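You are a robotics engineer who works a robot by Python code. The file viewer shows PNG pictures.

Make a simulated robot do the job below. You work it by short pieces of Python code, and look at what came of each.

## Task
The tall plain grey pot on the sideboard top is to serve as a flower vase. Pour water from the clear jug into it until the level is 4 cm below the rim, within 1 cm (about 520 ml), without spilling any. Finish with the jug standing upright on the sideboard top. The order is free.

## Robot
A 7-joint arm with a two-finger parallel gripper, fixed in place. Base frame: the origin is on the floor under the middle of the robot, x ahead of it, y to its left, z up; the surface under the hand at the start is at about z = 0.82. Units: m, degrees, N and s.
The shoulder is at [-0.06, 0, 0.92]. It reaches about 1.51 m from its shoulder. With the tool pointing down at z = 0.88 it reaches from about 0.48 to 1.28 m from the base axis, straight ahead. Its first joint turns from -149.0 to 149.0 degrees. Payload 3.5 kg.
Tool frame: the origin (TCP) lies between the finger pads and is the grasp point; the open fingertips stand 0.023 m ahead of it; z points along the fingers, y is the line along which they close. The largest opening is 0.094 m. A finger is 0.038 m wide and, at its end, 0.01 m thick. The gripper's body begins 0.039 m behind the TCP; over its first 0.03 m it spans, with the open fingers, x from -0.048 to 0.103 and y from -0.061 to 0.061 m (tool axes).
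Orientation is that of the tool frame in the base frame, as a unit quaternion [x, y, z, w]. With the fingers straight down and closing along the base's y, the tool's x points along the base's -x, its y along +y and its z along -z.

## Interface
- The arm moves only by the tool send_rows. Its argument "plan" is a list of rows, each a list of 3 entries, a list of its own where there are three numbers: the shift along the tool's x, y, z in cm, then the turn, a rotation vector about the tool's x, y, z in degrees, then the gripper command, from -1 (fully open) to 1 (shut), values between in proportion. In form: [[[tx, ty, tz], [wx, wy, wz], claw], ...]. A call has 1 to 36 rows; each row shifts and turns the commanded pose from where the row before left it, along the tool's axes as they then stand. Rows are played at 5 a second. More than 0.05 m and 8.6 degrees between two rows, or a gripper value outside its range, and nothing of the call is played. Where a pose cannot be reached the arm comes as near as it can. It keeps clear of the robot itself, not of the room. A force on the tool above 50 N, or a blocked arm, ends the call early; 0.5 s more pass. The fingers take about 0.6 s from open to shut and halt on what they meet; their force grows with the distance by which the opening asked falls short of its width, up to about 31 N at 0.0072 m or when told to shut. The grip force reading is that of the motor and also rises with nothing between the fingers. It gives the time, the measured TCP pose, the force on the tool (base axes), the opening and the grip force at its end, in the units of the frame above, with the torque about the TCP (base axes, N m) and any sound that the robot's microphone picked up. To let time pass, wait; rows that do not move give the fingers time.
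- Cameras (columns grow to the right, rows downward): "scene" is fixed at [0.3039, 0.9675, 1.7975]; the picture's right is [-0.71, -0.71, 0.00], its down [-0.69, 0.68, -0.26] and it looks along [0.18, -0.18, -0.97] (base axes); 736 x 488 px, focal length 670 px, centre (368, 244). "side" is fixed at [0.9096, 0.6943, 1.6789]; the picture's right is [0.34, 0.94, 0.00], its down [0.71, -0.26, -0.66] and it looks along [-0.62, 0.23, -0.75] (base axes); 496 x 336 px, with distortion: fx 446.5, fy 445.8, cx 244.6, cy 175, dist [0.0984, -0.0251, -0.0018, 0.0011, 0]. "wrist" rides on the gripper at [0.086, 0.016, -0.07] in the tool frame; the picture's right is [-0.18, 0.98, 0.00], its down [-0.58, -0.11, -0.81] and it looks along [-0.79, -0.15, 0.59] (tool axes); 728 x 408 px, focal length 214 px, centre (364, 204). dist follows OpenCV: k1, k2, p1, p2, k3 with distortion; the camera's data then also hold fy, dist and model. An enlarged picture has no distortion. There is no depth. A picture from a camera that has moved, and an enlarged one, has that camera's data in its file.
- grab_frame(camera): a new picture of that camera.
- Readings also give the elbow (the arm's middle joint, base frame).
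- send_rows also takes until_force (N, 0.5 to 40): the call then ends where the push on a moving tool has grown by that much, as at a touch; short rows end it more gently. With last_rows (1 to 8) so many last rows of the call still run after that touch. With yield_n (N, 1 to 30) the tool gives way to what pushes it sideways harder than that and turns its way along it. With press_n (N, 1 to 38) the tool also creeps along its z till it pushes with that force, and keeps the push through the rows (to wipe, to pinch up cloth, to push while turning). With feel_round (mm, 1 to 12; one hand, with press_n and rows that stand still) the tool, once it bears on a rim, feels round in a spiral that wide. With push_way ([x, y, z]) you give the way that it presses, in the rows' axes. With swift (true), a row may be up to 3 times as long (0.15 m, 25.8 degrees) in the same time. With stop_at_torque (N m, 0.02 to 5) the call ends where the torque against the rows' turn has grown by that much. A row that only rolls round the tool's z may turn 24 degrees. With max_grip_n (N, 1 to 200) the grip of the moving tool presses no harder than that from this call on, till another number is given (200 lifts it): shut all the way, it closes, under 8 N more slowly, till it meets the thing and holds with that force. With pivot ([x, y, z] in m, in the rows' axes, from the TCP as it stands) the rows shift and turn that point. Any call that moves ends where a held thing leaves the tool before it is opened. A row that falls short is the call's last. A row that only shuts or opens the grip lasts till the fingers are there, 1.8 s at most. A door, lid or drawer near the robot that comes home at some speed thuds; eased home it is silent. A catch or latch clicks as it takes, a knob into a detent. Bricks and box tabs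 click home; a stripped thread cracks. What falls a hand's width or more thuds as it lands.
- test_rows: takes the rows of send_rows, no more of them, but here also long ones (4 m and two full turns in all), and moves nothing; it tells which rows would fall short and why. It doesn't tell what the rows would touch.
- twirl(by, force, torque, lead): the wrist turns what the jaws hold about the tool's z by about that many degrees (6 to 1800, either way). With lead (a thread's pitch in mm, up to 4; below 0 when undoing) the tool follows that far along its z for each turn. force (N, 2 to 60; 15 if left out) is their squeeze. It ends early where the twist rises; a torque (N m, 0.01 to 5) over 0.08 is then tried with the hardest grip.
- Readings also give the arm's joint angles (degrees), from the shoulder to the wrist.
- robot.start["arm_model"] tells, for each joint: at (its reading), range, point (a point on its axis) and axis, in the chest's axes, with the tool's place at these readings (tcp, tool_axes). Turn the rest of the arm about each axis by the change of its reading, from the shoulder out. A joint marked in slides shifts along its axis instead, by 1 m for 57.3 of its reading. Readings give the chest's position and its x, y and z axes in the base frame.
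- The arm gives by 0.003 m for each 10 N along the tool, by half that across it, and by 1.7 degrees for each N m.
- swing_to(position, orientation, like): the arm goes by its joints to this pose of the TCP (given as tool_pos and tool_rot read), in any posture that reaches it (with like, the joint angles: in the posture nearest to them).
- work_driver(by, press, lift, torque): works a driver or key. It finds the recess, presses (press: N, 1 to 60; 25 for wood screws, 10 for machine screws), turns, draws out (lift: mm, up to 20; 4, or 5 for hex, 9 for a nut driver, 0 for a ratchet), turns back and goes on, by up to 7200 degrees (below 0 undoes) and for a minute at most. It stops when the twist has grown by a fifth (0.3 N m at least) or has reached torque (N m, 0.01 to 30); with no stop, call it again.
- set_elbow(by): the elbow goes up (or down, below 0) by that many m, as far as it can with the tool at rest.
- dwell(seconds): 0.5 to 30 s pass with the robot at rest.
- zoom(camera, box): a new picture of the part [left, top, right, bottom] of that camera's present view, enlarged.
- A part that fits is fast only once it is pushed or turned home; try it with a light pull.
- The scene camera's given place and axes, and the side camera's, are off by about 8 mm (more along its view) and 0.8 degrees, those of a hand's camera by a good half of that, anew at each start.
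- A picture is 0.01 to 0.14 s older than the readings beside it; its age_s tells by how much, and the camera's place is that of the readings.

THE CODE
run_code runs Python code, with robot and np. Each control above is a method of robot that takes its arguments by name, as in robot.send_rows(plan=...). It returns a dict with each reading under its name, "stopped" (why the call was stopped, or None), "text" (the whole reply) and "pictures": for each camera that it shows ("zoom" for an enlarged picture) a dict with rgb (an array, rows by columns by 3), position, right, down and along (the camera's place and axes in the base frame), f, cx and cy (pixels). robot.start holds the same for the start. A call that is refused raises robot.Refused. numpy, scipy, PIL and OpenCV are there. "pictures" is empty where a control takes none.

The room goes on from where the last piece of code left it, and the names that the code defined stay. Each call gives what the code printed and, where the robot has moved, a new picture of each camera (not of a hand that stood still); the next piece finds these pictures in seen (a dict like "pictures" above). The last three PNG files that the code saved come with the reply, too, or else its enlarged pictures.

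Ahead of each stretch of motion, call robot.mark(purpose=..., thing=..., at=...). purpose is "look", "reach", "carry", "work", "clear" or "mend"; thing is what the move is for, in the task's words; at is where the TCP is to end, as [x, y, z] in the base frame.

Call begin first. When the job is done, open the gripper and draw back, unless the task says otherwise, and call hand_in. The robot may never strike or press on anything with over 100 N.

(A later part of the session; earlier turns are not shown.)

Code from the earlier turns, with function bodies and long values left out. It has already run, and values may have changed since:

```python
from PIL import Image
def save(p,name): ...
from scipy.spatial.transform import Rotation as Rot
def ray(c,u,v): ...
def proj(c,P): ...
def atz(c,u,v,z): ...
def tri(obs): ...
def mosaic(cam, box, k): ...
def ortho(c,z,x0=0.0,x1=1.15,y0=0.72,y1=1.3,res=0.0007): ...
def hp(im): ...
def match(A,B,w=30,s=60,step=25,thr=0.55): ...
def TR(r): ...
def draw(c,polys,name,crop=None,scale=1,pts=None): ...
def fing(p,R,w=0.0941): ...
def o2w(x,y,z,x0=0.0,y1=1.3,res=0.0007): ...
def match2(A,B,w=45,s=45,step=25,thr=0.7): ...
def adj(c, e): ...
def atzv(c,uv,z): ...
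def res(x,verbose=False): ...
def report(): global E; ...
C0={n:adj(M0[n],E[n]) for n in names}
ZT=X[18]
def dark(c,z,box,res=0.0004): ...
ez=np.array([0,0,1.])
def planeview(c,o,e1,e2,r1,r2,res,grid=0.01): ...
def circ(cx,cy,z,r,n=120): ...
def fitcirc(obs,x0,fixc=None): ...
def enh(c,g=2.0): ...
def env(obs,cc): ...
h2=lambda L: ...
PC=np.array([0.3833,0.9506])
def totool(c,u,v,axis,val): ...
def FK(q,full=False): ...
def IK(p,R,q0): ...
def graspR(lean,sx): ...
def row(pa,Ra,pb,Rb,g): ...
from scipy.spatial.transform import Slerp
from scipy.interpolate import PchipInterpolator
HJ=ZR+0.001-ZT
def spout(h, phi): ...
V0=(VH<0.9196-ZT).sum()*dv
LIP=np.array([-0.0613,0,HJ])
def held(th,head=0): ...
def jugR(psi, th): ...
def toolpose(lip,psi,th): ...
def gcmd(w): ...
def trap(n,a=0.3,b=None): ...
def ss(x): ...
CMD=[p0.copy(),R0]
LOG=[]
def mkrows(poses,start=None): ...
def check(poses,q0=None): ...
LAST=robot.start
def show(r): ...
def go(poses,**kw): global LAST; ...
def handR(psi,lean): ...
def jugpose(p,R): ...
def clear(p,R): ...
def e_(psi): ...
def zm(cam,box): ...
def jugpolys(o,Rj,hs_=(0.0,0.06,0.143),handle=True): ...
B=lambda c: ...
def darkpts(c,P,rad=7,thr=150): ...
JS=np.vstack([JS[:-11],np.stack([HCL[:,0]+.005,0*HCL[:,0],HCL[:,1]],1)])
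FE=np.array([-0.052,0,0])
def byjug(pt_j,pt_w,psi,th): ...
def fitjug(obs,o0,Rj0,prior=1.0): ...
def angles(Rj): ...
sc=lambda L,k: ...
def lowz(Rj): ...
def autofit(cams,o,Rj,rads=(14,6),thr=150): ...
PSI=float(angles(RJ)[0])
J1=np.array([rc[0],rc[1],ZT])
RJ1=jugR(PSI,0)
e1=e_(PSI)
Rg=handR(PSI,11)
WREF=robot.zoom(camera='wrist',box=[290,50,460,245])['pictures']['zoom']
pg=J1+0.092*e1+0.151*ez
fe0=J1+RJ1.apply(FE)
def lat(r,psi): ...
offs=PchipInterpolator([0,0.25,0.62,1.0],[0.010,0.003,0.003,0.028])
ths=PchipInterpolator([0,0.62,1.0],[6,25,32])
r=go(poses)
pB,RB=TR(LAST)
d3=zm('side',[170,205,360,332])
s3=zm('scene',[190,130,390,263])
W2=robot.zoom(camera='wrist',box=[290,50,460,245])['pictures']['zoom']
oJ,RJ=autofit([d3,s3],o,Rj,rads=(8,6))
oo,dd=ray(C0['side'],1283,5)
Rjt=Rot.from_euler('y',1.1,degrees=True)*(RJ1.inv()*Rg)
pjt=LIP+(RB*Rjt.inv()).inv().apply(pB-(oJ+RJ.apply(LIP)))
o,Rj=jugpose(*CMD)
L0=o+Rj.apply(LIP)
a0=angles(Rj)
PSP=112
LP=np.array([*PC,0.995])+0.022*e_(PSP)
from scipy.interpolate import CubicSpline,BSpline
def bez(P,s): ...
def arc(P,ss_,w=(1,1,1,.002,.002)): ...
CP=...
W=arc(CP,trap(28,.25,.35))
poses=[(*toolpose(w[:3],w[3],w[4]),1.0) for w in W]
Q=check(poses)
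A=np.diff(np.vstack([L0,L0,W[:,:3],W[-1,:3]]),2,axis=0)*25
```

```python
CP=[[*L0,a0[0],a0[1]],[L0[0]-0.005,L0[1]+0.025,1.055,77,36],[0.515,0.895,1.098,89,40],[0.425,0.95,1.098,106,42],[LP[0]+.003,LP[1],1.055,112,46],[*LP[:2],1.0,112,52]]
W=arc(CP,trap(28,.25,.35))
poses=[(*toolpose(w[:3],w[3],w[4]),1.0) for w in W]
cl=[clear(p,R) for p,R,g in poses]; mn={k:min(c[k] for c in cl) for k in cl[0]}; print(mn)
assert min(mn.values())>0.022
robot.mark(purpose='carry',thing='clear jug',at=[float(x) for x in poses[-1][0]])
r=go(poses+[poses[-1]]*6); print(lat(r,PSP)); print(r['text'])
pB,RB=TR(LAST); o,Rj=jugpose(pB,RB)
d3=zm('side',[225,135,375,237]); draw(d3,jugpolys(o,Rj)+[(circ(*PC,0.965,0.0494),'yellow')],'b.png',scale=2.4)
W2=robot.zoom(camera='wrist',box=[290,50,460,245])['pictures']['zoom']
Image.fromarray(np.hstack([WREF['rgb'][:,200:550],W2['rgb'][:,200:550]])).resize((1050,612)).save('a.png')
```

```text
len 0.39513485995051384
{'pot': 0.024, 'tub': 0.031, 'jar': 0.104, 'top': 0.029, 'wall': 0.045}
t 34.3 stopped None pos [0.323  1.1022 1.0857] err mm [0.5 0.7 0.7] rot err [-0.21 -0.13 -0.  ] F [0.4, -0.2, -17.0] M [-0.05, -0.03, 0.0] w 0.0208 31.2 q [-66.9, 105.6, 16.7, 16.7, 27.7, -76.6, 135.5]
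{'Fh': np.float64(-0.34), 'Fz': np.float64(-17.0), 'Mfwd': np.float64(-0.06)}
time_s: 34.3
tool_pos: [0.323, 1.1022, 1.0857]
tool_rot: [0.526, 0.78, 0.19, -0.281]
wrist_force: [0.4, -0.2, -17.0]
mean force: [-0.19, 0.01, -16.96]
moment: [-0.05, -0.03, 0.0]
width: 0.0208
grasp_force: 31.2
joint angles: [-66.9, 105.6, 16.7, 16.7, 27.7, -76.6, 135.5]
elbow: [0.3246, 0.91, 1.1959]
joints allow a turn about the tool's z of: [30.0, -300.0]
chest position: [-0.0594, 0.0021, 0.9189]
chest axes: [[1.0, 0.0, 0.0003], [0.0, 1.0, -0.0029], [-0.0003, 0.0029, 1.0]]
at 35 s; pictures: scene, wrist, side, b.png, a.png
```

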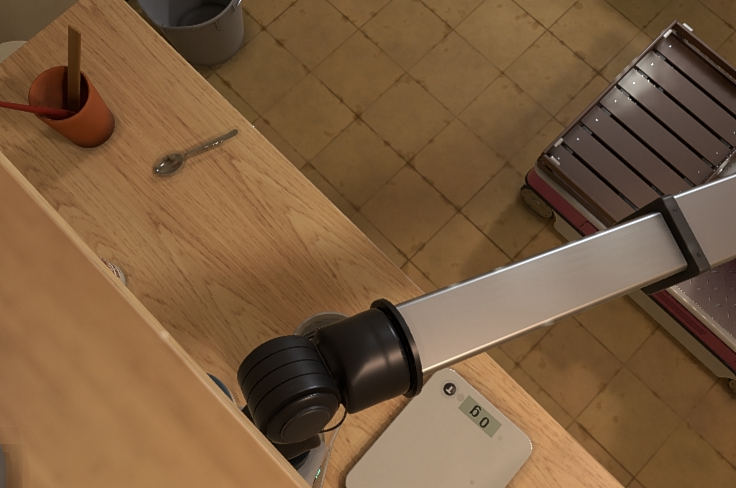

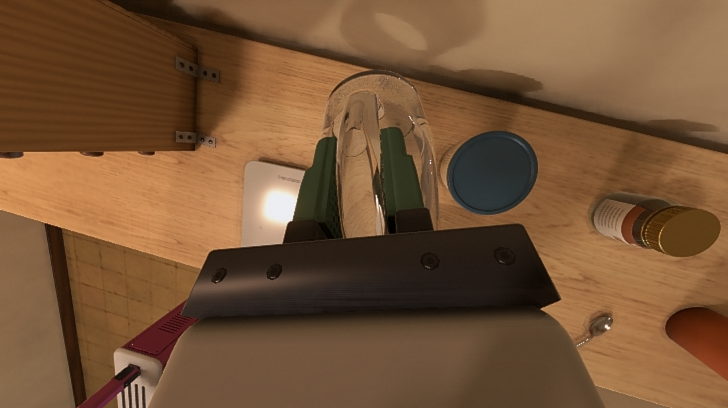

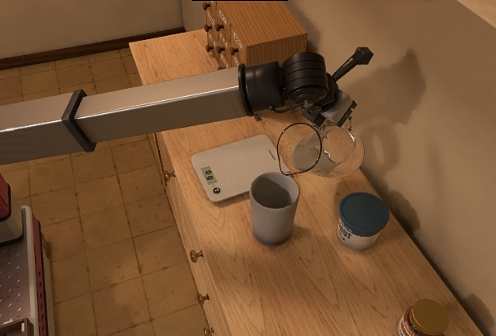

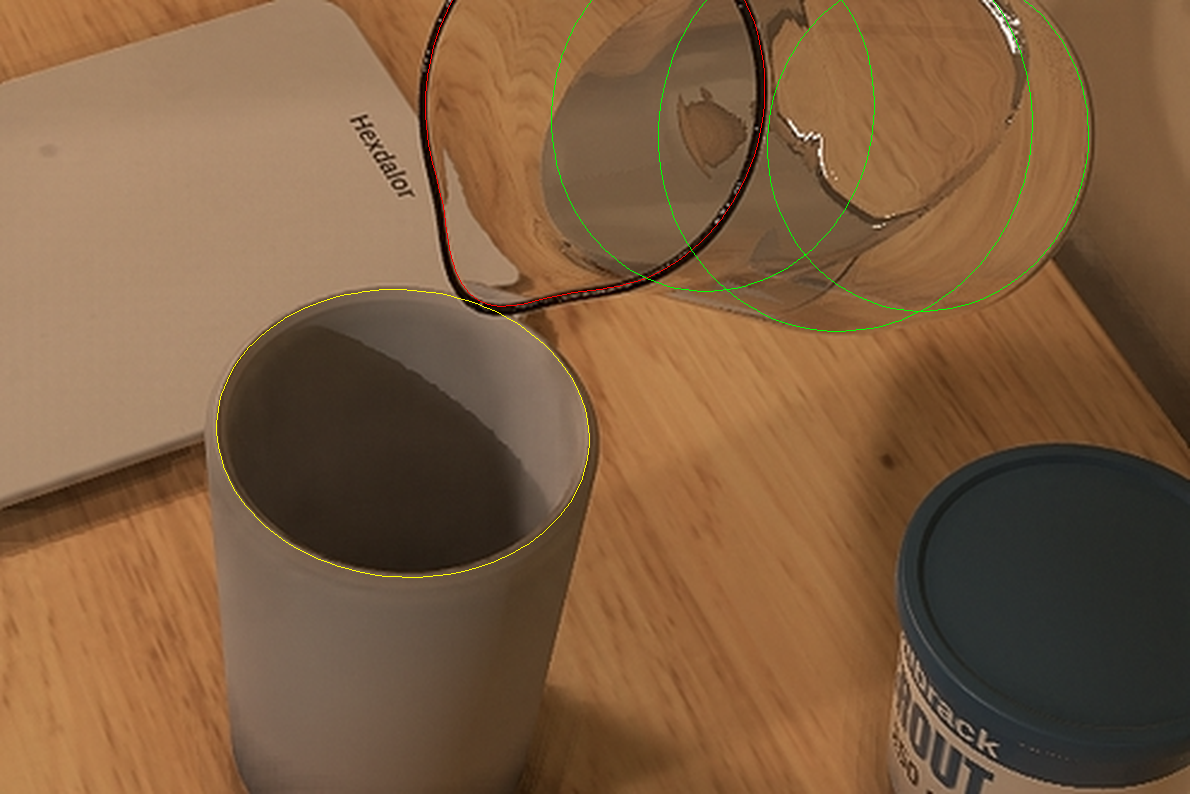

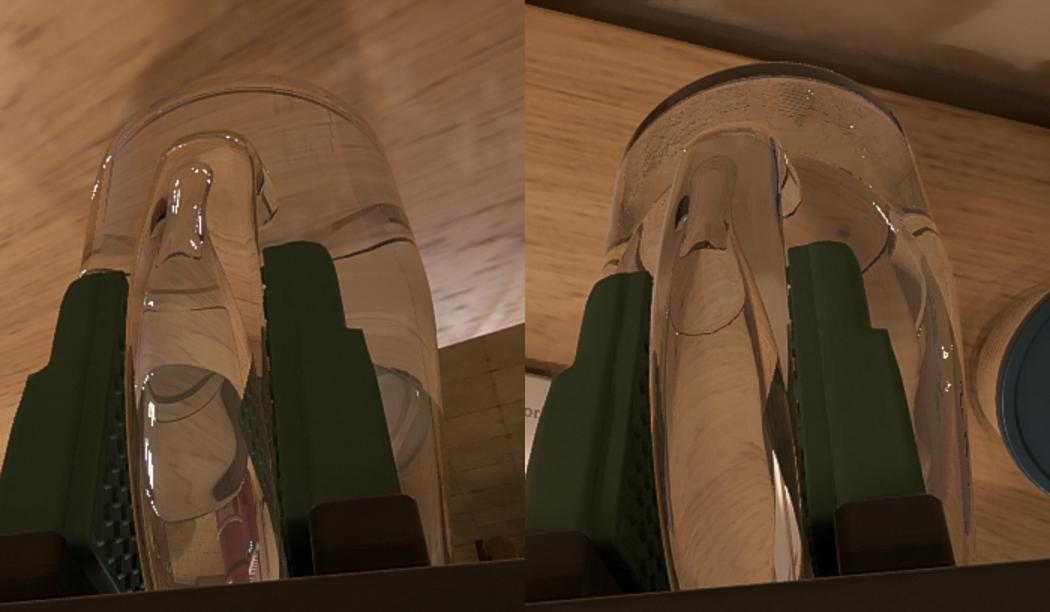

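```python
import re
def meanF(r):
    if 'mean force' in r: return np.array(r['mean force'],float)
    return np.array(r['wrist_force'],float)
print([k for k in LAST if 'force' in k])
W0=-meanF(LAST)[2]
TT=np.arange(54,84,1.0); EQ=np.array([V0-held(t)[0] for t in TT])
def pourpose(th):
    L=LP.copy(); L[2]=1.0-0.010*ss((th-52)/12); return (*toolpose(L,PSP,th),1.0)
def poured(r): return (W0+meanF(r)[2])/9.81*1000
def quiet(poses):
    global LAST
    r=robot.send_rows(plan=mkrows(poses)); LAST=r; LOG.append(r); CMD[0],CMD[1]=poses[-1][0].copy(),poses[-1][1]; return r
rate=np.r_[0.4,0.9,1.1,1.1,1.0,0.8,0.6,0.5,np.full(23,0.42),0.33,0.2]; th1=52+np.cumsum(rate); print(th1[-1])
p1=[pourpose(t) for t in th1]; p1+=[p1[-1]]*3
for t in (58,65,72,77): print(t,clear(*pourpose(t)[:2]))
robot.mark(purpose='work',thing='pour water from the clear jug into the grey pot',at=[float(x) for x in pourpose(74)[0]])
H=[]; th=th1[-1]
def note(r):
    H.append((r['time_s'],round(th,2),round(poured(r)),round(float(np.interp(th,TT,EQ))),r['width'],lat(r,PSP)['Mfwd'],r['stopped'])); return poured(r)
r=quiet(p1); P=note(r); ok=r['stopped'] is None and abs(r['width']-0.0208)<0.002
if ok:
    x1=np.interp(th,TT,EQ)-P
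    tf=float(np.clip(np.interp(515+0.55*max(x1,0),EQ,TT),th+0.5,75.5))
    n=max(3,int(np.ceil((tf-th)/0.3))); p2=[pourpose(th+(tf-th)*s) for s in trap(n,.2,.4)]; th=tf
    r=quiet(p2+[p2[-1]]*3); P=note(r)
    for it in range(14):
        if r['stopped'] is not None: break
        (ta,_,Pa),(tb,_,Pb)=H[max(0,len(H)-3)][:3],H[-1][:3]
        q=np.clip((Pb-Pa)/(tb-ta),0,45)*0.8
        if P+q*1.3>=520 or P>=505: break
        if q<10 and P<490 and th<77 and len(H)>=4:
            p2=[pourpose(th+0.9*s) for s in (0.25,0.7,1)]; th+=0.9; r=quiet(p2+[p2[-1]]*3)
        else: r=quiet([pourpose(th)]*3)
        P=note(r)
thb=th; pb=[pourpose(thb+(52-thb)*s) for s in trap(13,.2,.5)]; th=52
r=quiet(pb+[pb[-1]]*7); note(r)
for h in H: print(h)
show(r); print(r['text'])
ZP=zm('side',[233,160,316,216]); draw(ZP,[],'a.png',scale=2.6)
d3=zm('side',[225,115,385,250]); draw(d3,[],'b.png',scale=2.4)
```

```text
['wrist_force', 'mean force', 'grasp_force']
68.59
58 {'pot': 0.024, 'tub': 0.048, 'jar': 0.287, 'top': 0.072, 'wall': 0.042}
65 {'pot': 0.023, 'tub': 0.057, 'jar': 0.29, 'top': 0.091, 'wall': 0.04}
72 {'pot': 0.023, 'tub': 0.07, 'jar': 0.294, 'top': 0.115, 'wall': 0.042}
77 {'pot': 0.023, 'tub': 0.08, 'jar': 0.295, 'top': 0.132, 'wall': 0.044}
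(41.8, np.float64(68.59), 161, 382, 0.0208, np.float64(-0.53), None)
(47.6, 75.5, 410, 633, 0.0208, np.float64(-0.58), None)
(48.6, 75.5, 463, 633, 0.0208, np.float64(-0.55), None)
(49.6, 75.5, 416, 633, 0.0208, np.float64(-0.54), None)
(51.2, 76.4, 441, 662, 0.0208, np.float64(-0.54), None)
(52.8, 77.3, 489, 689, 0.0208, np.float64(-0.56), None)
(53.8, 77.3, 458, 689, 0.0208, np.float64(-0.56), None)
(54.8, 77.3, 523, 689, 0.0208, np.float64(-0.57), None)
(59.2, 52, 517, -156, 0.0208, np.float64(-0.06), None)
t 59.2 stopped None pos [0.3223 1.1011 1.0853] err mm [-0.2 -0.4  0.3] rot err [ 0.24 -0.18  0.12] F [0.1, -0.3, -11.8] M [-0.05, -0.04, -0.03] w 0.0208 31.3 q [-67.0, 105.5, 16.7, 16.7, 27.8, -76.3, 135.3]
time_s: 59.2
tool_pos: [0.3223, 1.1011, 1.0853]
tool_rot: [0.524, 0.78, 0.193, -0.283]
wrist_force: [0.1, -0.3, -11.8]
mean force: [-0.1, 0.07, -11.89]
moment: [-0.05, -0.04, -0.03]
width: 0.0208
grasp_force: 31.3
joint angles: [-67.0, 105.5, 16.7, 16.7, 27.8, -76.3, 135.3]
elbow: [0.3269, 0.9079, 1.1917]
joints allow a turn about the tool's z of: [30.0, -300.0]
chest position: [-0.0594, 0.0019, 0.9189]
chest axes: [[1.0, 0.0, 0.0003], [0.0, 1.0, -0.0026], [-0.0003, 0.0026, 1.0]]
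at 59 s; pictures: scene, wrist, side, a.png, b.png
```

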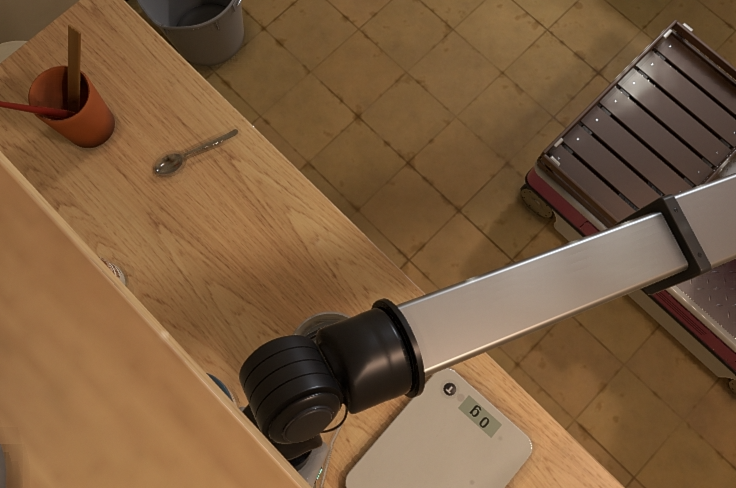

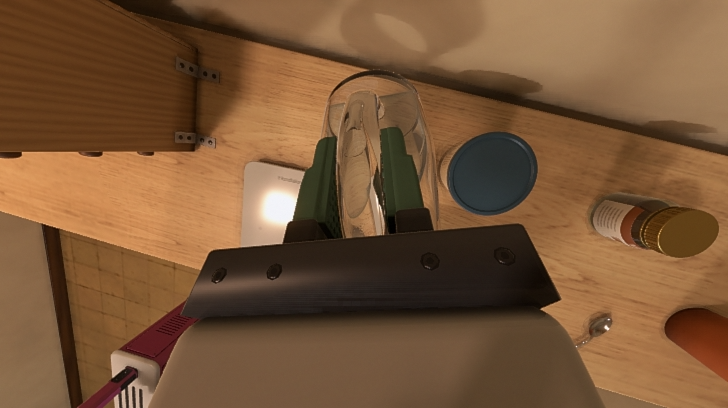

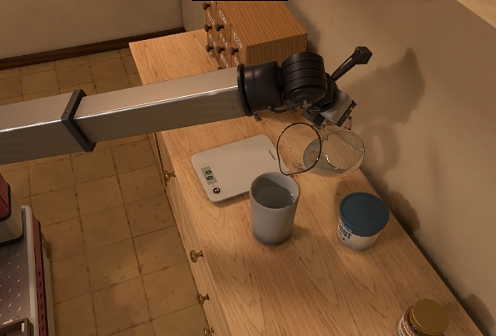

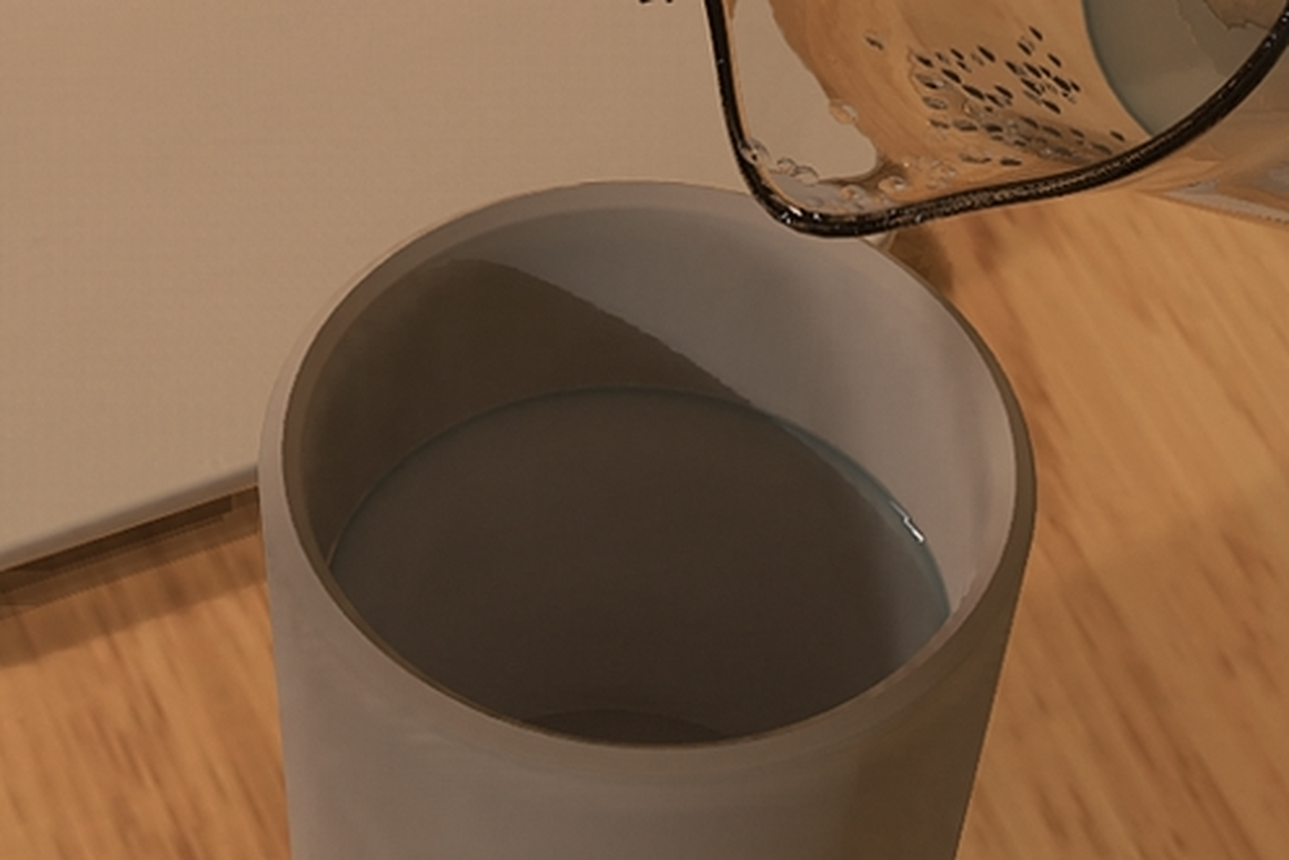

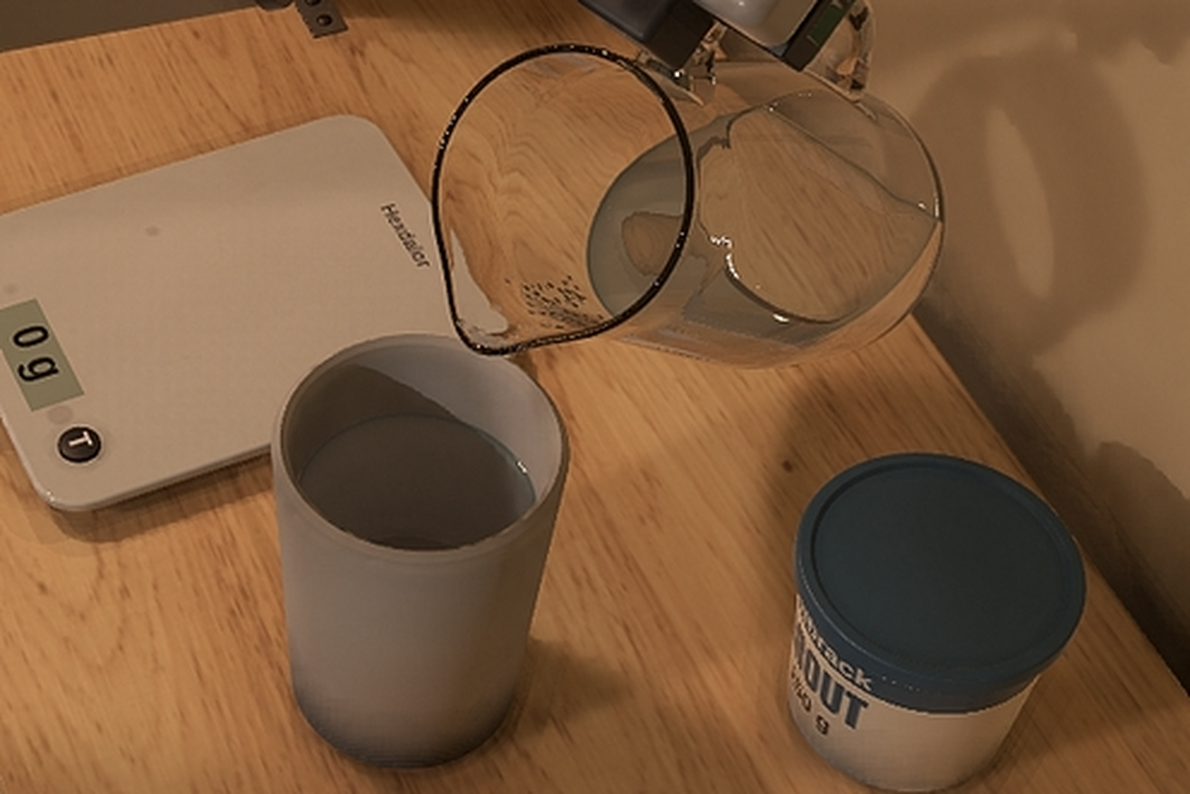

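```python
wl=sc([(333,562),(365,503),(420,447),(490,406),(560,388),(620,384),(700,392),(770,414),(850,458),(905,510),(935,560),(949,608)],2.6)
x,rs_=fitcirc([(ZP,wl)],[.925,.044],PC); print(x,rs_,'below rim',0.965-x[0])
rim=sc([(283,460),(620,181),(1016,500),(650,755),(400,265),(900,255)],2.6)
print(fitcirc([(ZP,rim)],[.965,.049],PC))
draw(ZP,[(circ(*PC,0.965,0.0494),'yellow'),(circ(*PC,0.935,0.0446),'red'),(circ(*PC,0.925,0.044),'lime'),(circ(*PC,0.915,0.0434),'red')],'a.png',scale=2.6)
```

```text
[0.9295 0.0435] [-0.  -0.3 -0.1  0.4  0.3  0.  -0.1 -0.4 -0.2  0.1  0.2  0.1] below rim 0.035471215236432374
(array([0.9658, 0.0496]), array([-0.2,  0.4, -0.3,  0.4, -1.9,  1.6]))
at 59 s; pictures: a.png
```

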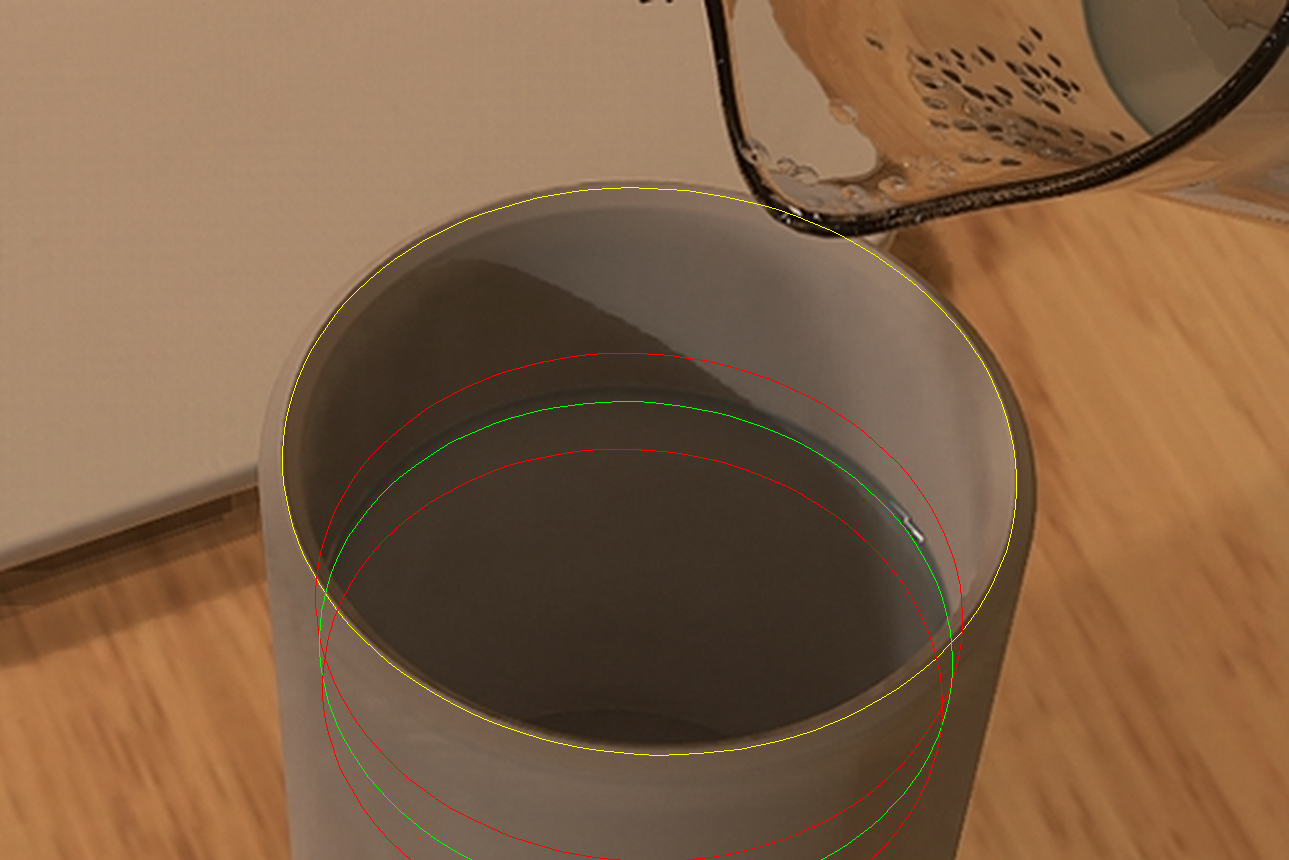

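```python
pB,RB=TR(LAST); o,Rj=jugpose(pB,RB)
oJ,RJ=autofit([d3],o,Rj,rads=(8,6)); print(angles(Rj),angles(RJ),o+Rj.apply(LIP),oJ+RJ.apply(LIP))
PSF=72; JF=np.array([0.615,0.885,ZT]); feF=JF+jugR(PSF,0).apply(FE); THD=24
LD=feF+jugR(PSF,THD).apply(LIP-FE)+ez*(-lowz(jugR(PSF,THD))-0.0005); print(LD)
CP=[[*LP[:2],1.0,112,52],[LP[0]+.003,LP[1],1.055,112,46],[0.425,0.955,1.10,106,42],[0.515,0.90,1.10,89,38],[LD[0]-0.003,LD[1]+0.012,1.065,75,30],[LD[0],LD[1],LD[2]+0.025,PSF,26],[*LD,PSF,THD]]
W=arc(CP,trap(30,.2,.45))
poses=[(*toolpose(w[:3],w[3],w[4]),1.0) for w in W]
cl=[clear(p,R) for p,R,g in poses]; mn={k:min(c[k] for c in cl) for k in cl[0]}; print(mn,[c['top'] for c in cl[-8:]])
assert min(mn[k] for k in ('pot','tub','jar','wall'))>0.022
robot.mark(purpose='carry',thing='clear jug',at=[float(x) for x in byjug(FE,feF,PSF,0)[0]])
r=go(poses); print(lat(r,PSF))
```

```text
[180] rms mm 0.25770684605063393
[180] rms mm 0.26419093850725706
(np.float64(112.12), np.float64(52.16), np.float64(-0.26)) (np.float64(111.63), np.float64(51.3), np.float64(-0.52)) [0.3754 0.971  0.9999] [0.3771 0.9693 1.0022]
[0.5699 0.7462 1.0067]
len 0.4245714642999692
{'pot': 0.025, 'tub': 0.031, 'jar': 0.107, 'top': -0.0, 'wall': 0.045} [0.041, 0.031, 0.021, 0.014, 0.009, 0.005, 0.002, -0.0]
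t 65.7 stopped None pos [0.6208 0.9044 1.0152] err mm [-0.   2.2 -0.5] rot err [ 0.24 -0.13  0.07] F [-0.2, 0.9, -9.8] M [0.53, -0.14, -0.02] w 0.0208 30.8 q [-52.3, 103.7, 16.8, 16.8, 4.0, -92.2, 160.8]
{'Fh': np.float64(0.79), 'Fz': np.float64(-9.8), 'Mfwd': np.float64(0.55)}
at 66 s; pictures: scene, wrist, side
```

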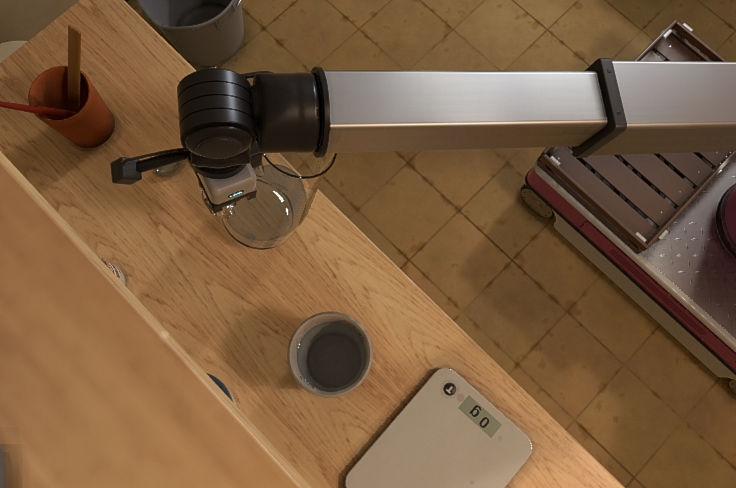

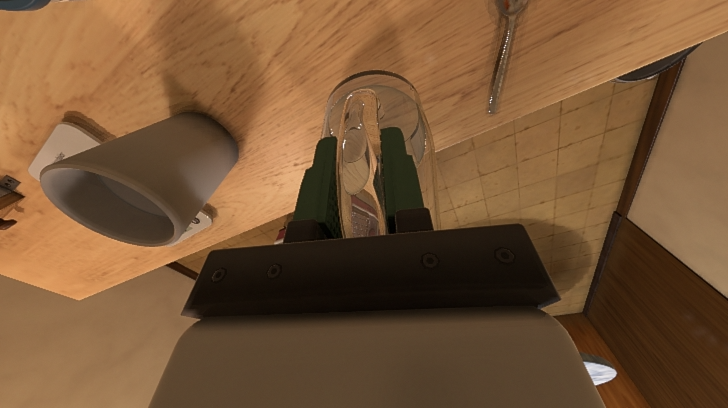

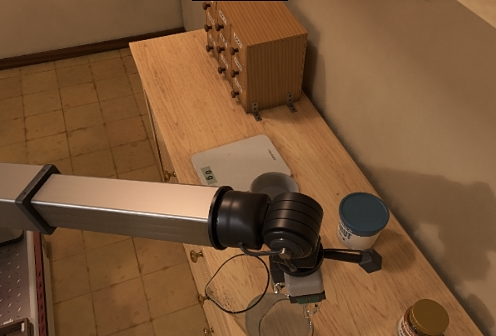

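```python
poses=[]
for s in trap(13,.25,.45):
    th=THD+(0.4-THD)*s
    poses.append((*byjug(FE,feF+ez*(-lowz(jugR(PSF,th))-0.0005-0.003*ss(s/0.35)),PSF,th),1.0))
r=go(poses); print(lat(r,PSF))
pB,RB=TR(LAST); o,Rj=jugpose(pB,RB)
d3=zm('side',[240,240,380,334]); s3=zm('scene',[165,165,315,265])
oJ,RJ=autofit([d3,s3],o,Rj,rads=(10,6)); print(angles(Rj),angles(RJ),oJ,'rim centre',oJ+RJ.apply([0,0,HJ]))
draw(d3,jugpolys(oJ,RJ),'b.png',scale=2)
```

```text
t 68.4 stopped None pos [0.6435 0.972  0.9703] err mm [0.1 0.3 2.1] rot err [-0.51  0.25 -0.34] F [-1.5, 0.4, 0.1] M [-0.44, -0.15, -0.17] w 0.0208 31.6 q [-54.5, 100.2, 20.4, 20.4, -3.8, -111.8, 161.9]
{'Fh': np.float64(-0.08), 'Fz': np.float64(0.1), 'Mfwd': np.float64(-0.37)}
[144] rms mm 0.258689501741012
[144] rms mm 0.2726549859933475
(np.float64(71.66), np.float64(-0.17), np.float64(0.08)) (np.float64(71.85), np.float64(-0.41), np.float64(-0.26)) [0.616  0.8824 0.8196] rim centre [0.6156 0.8841 1.0298]
at 68 s; pictures: scene, wrist, side, b.png
```

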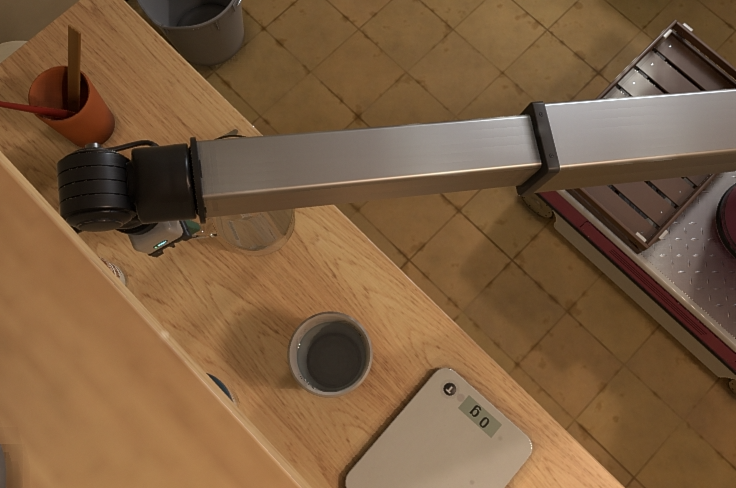

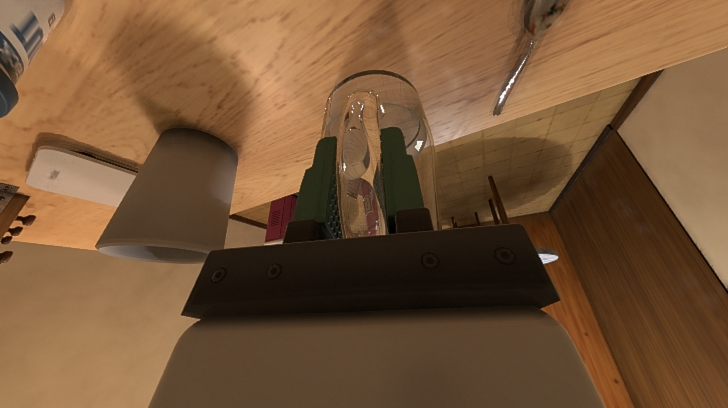

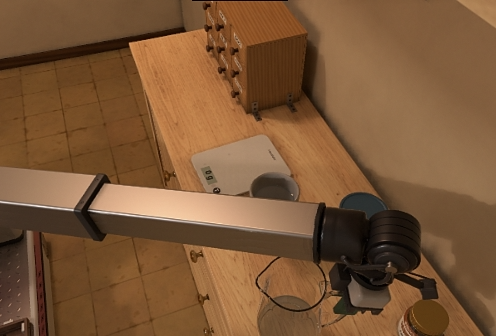

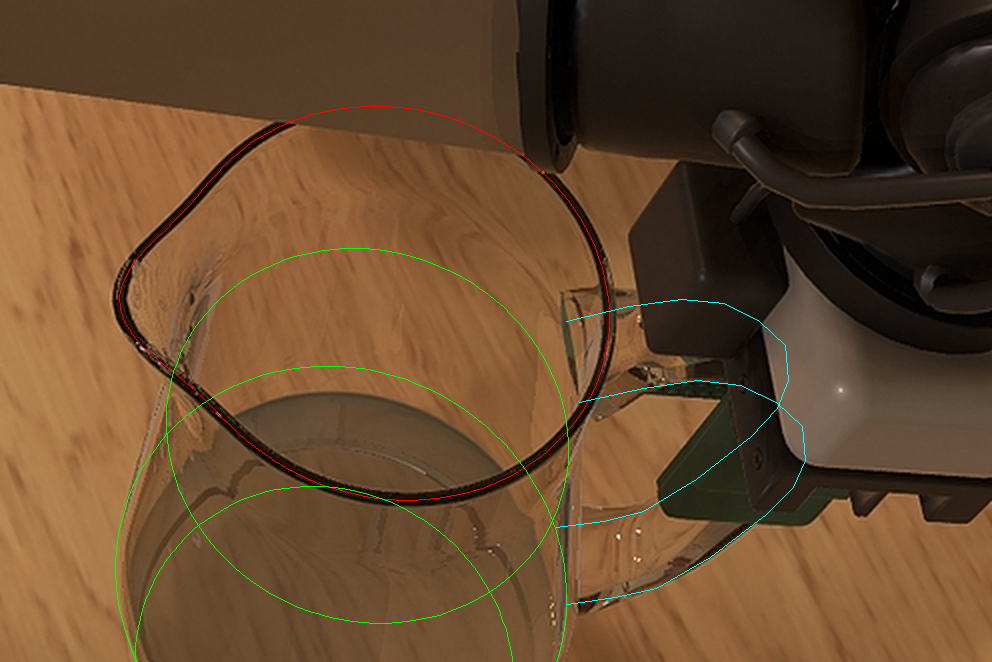

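```python
pa,Ra=CMD[0].copy(),CMD[1]; zt=Ra.apply([0,0,1]); eF=e_(PSF)
pe=pa+ez*0.18+eF*0.0
Pc=[pa,pa-0.05*zt,pa-0.11*zt,pe]
sl=Slerp([0,1],Rot.concatenate([Ra,handR(PSF,0)]))
poses=[(pa,Ra,gcmd(0.05))]+[(bez(Pc,min(s,1)),sl(float(np.clip((s-0.08)/0.92,0,1))),gcmd(0.05)+(-1-gcmd(0.05))*ss(s/0.5)) for s in trap(11,.3,.35)]
Q=check(poses)
robot.mark(purpose='clear',thing='clear jug',at=[float(x) for x in pe])
r=go(poses)
s4=zm('scene',[269,310,392,398]); o=dict(s4); o['rgb']=(255*(s4['rgb']/255.)**0.6).astype(np.uint8); draw(o,[],'a.png',scale=1.6)
s5=zm('scene',[170,170,560,440]); draw(s5,[],'b.png',scale=1.6)
d5=zm('side',[190,150,420,335]); draw(d5,[],'c.png',scale=2.2)
```

```text
n 12 max step 2.5 1.63 j6 -111.6 j7 162.1 every row is in reach
t 72.2 stopped None pos [0.6428 0.9723 1.1489] err mm [-0.6  0.6  0.7] rot err [-0.09 -0.07 -0.14] F [0.3, 0.4, 0.7] M [-0.02, 0.04, -0.01] w 0.0927 0.0 q [-54.1, 108.6, 20.8, 20.8, -0.2, -108.5, 162.1]
at 72 s; pictures: scene, wrist, side, a.png, b.png, c.png
```

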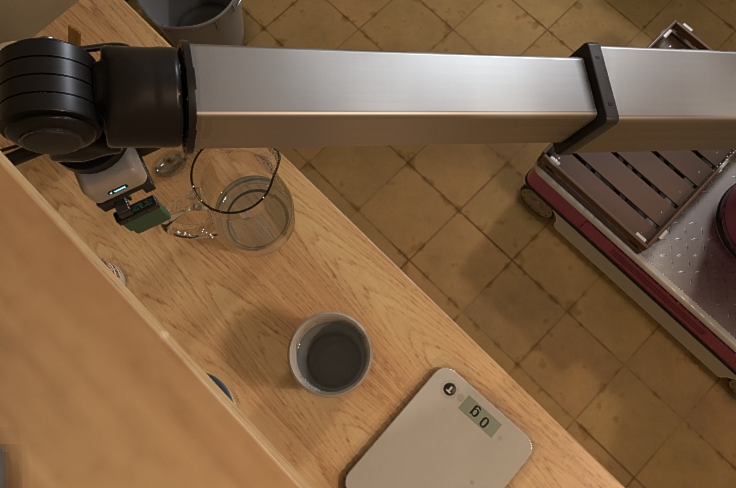

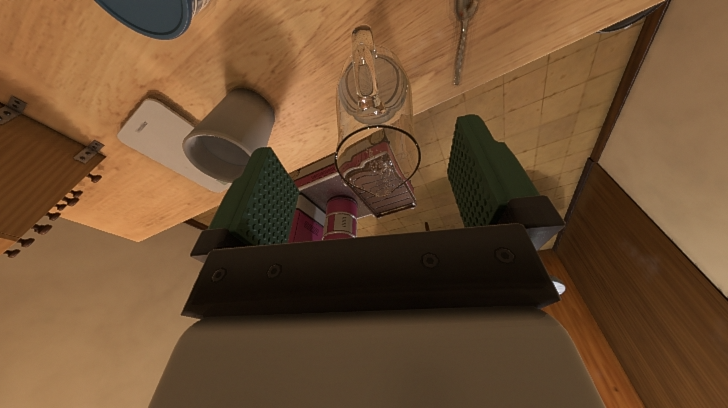

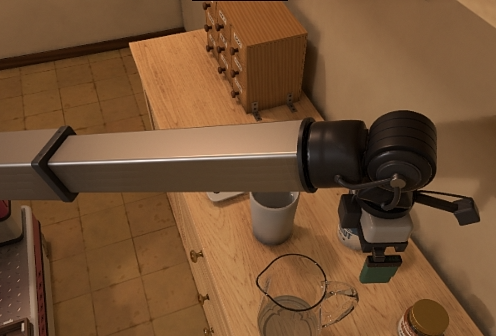

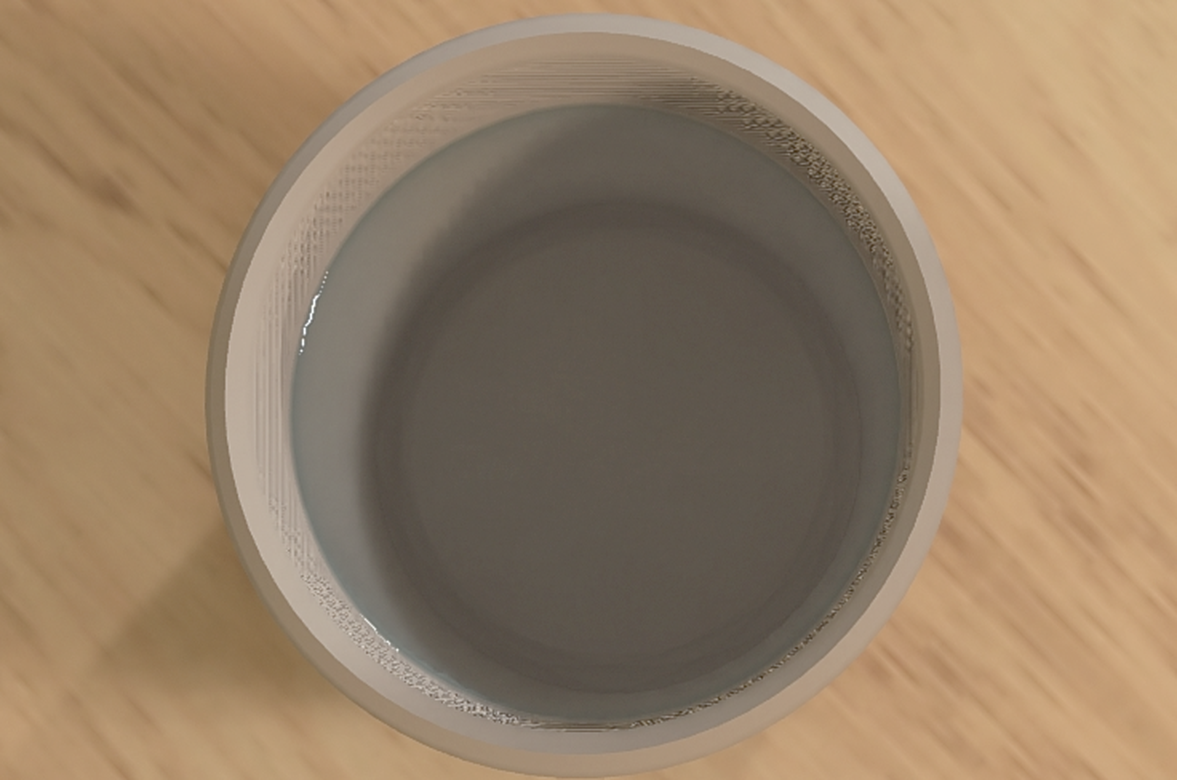

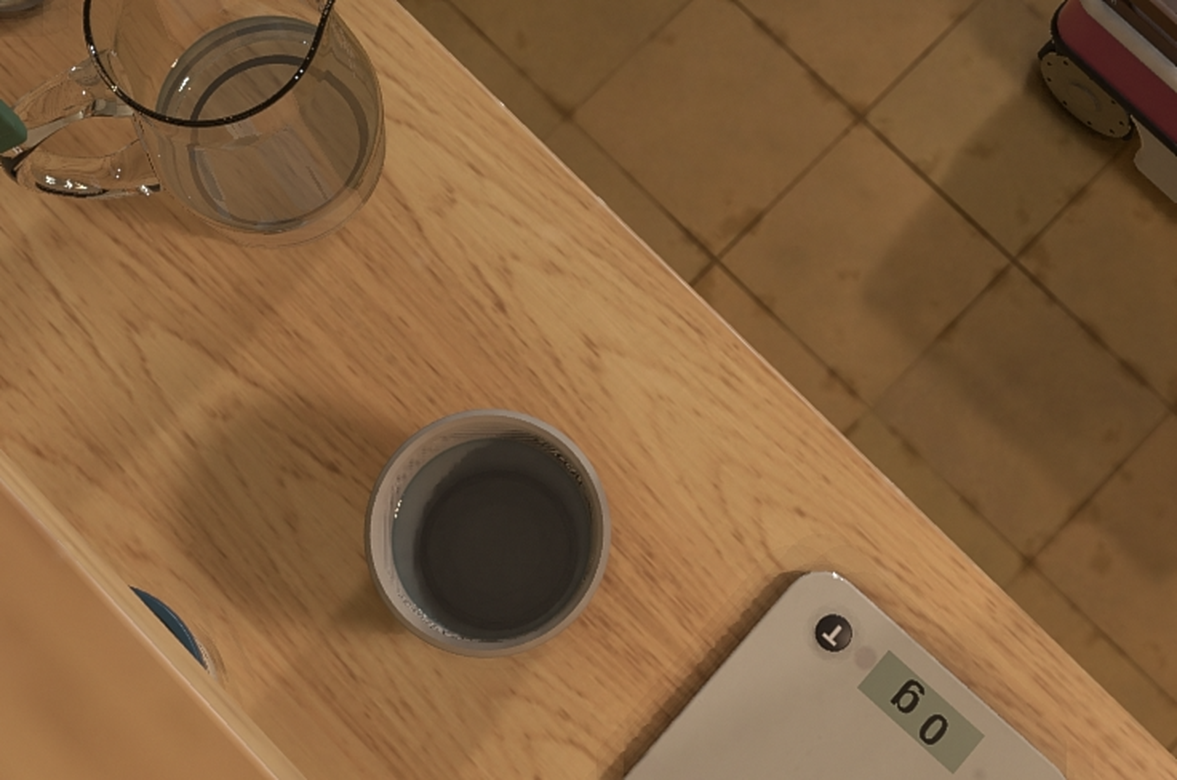

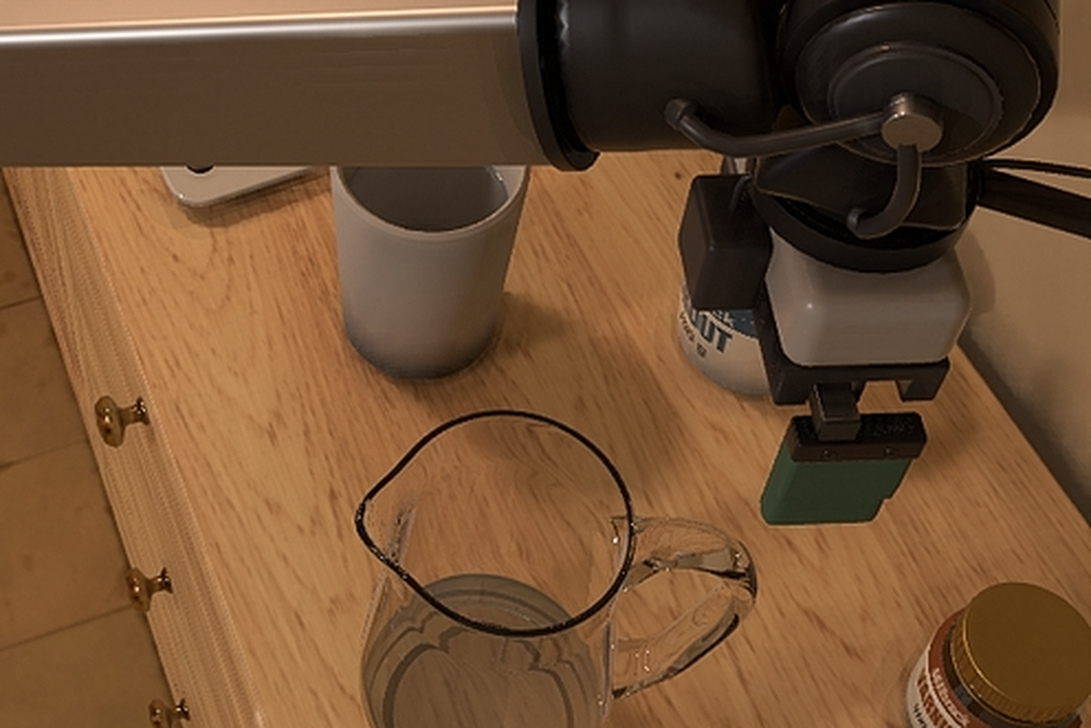

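```python
wl2=sc([(600,103),(291,410),(900,410),(600,721),(385,193),(810,190)],1.6)
x,rs_=fitcirc([(ZP,wl),(s4,wl2)],[.925,.044],PC); print(x,rs_,'below rim',0.965-x[0])
oJ,RJ=autofit([d5,zm('scene',[170,130,320,230])],JF,jugR(72,0),rads=(8,5)); print(angles(RJ),oJ)
```

```text
[0.929  0.0438] [-0.3 -0.4 -0.2  0.4  0.3  0.1 -0.  -0.3 -0.2  0.  -0.  -0.2  0.4  0.1
 -0.1  0.   0.1  0.2] below rim 0.03596919047920888
[180, 131] rms mm 0.31703385833723796
[181, 12] rms mm 0.28679750567650136
(np.float64(71.58), np.float64(-0.44), np.float64(0.52)) [0.6126 0.8845 0.818 ]
at 72 s; pictures: 159_zoom.png
```

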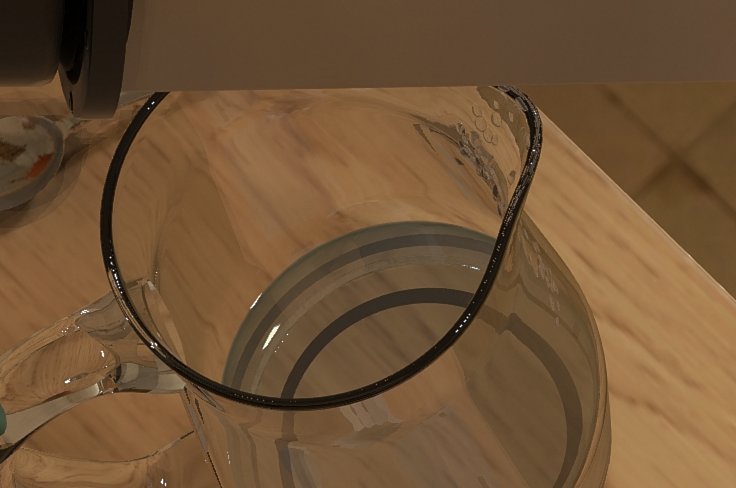

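Request:
hand_in()

```text
Handed in.
```

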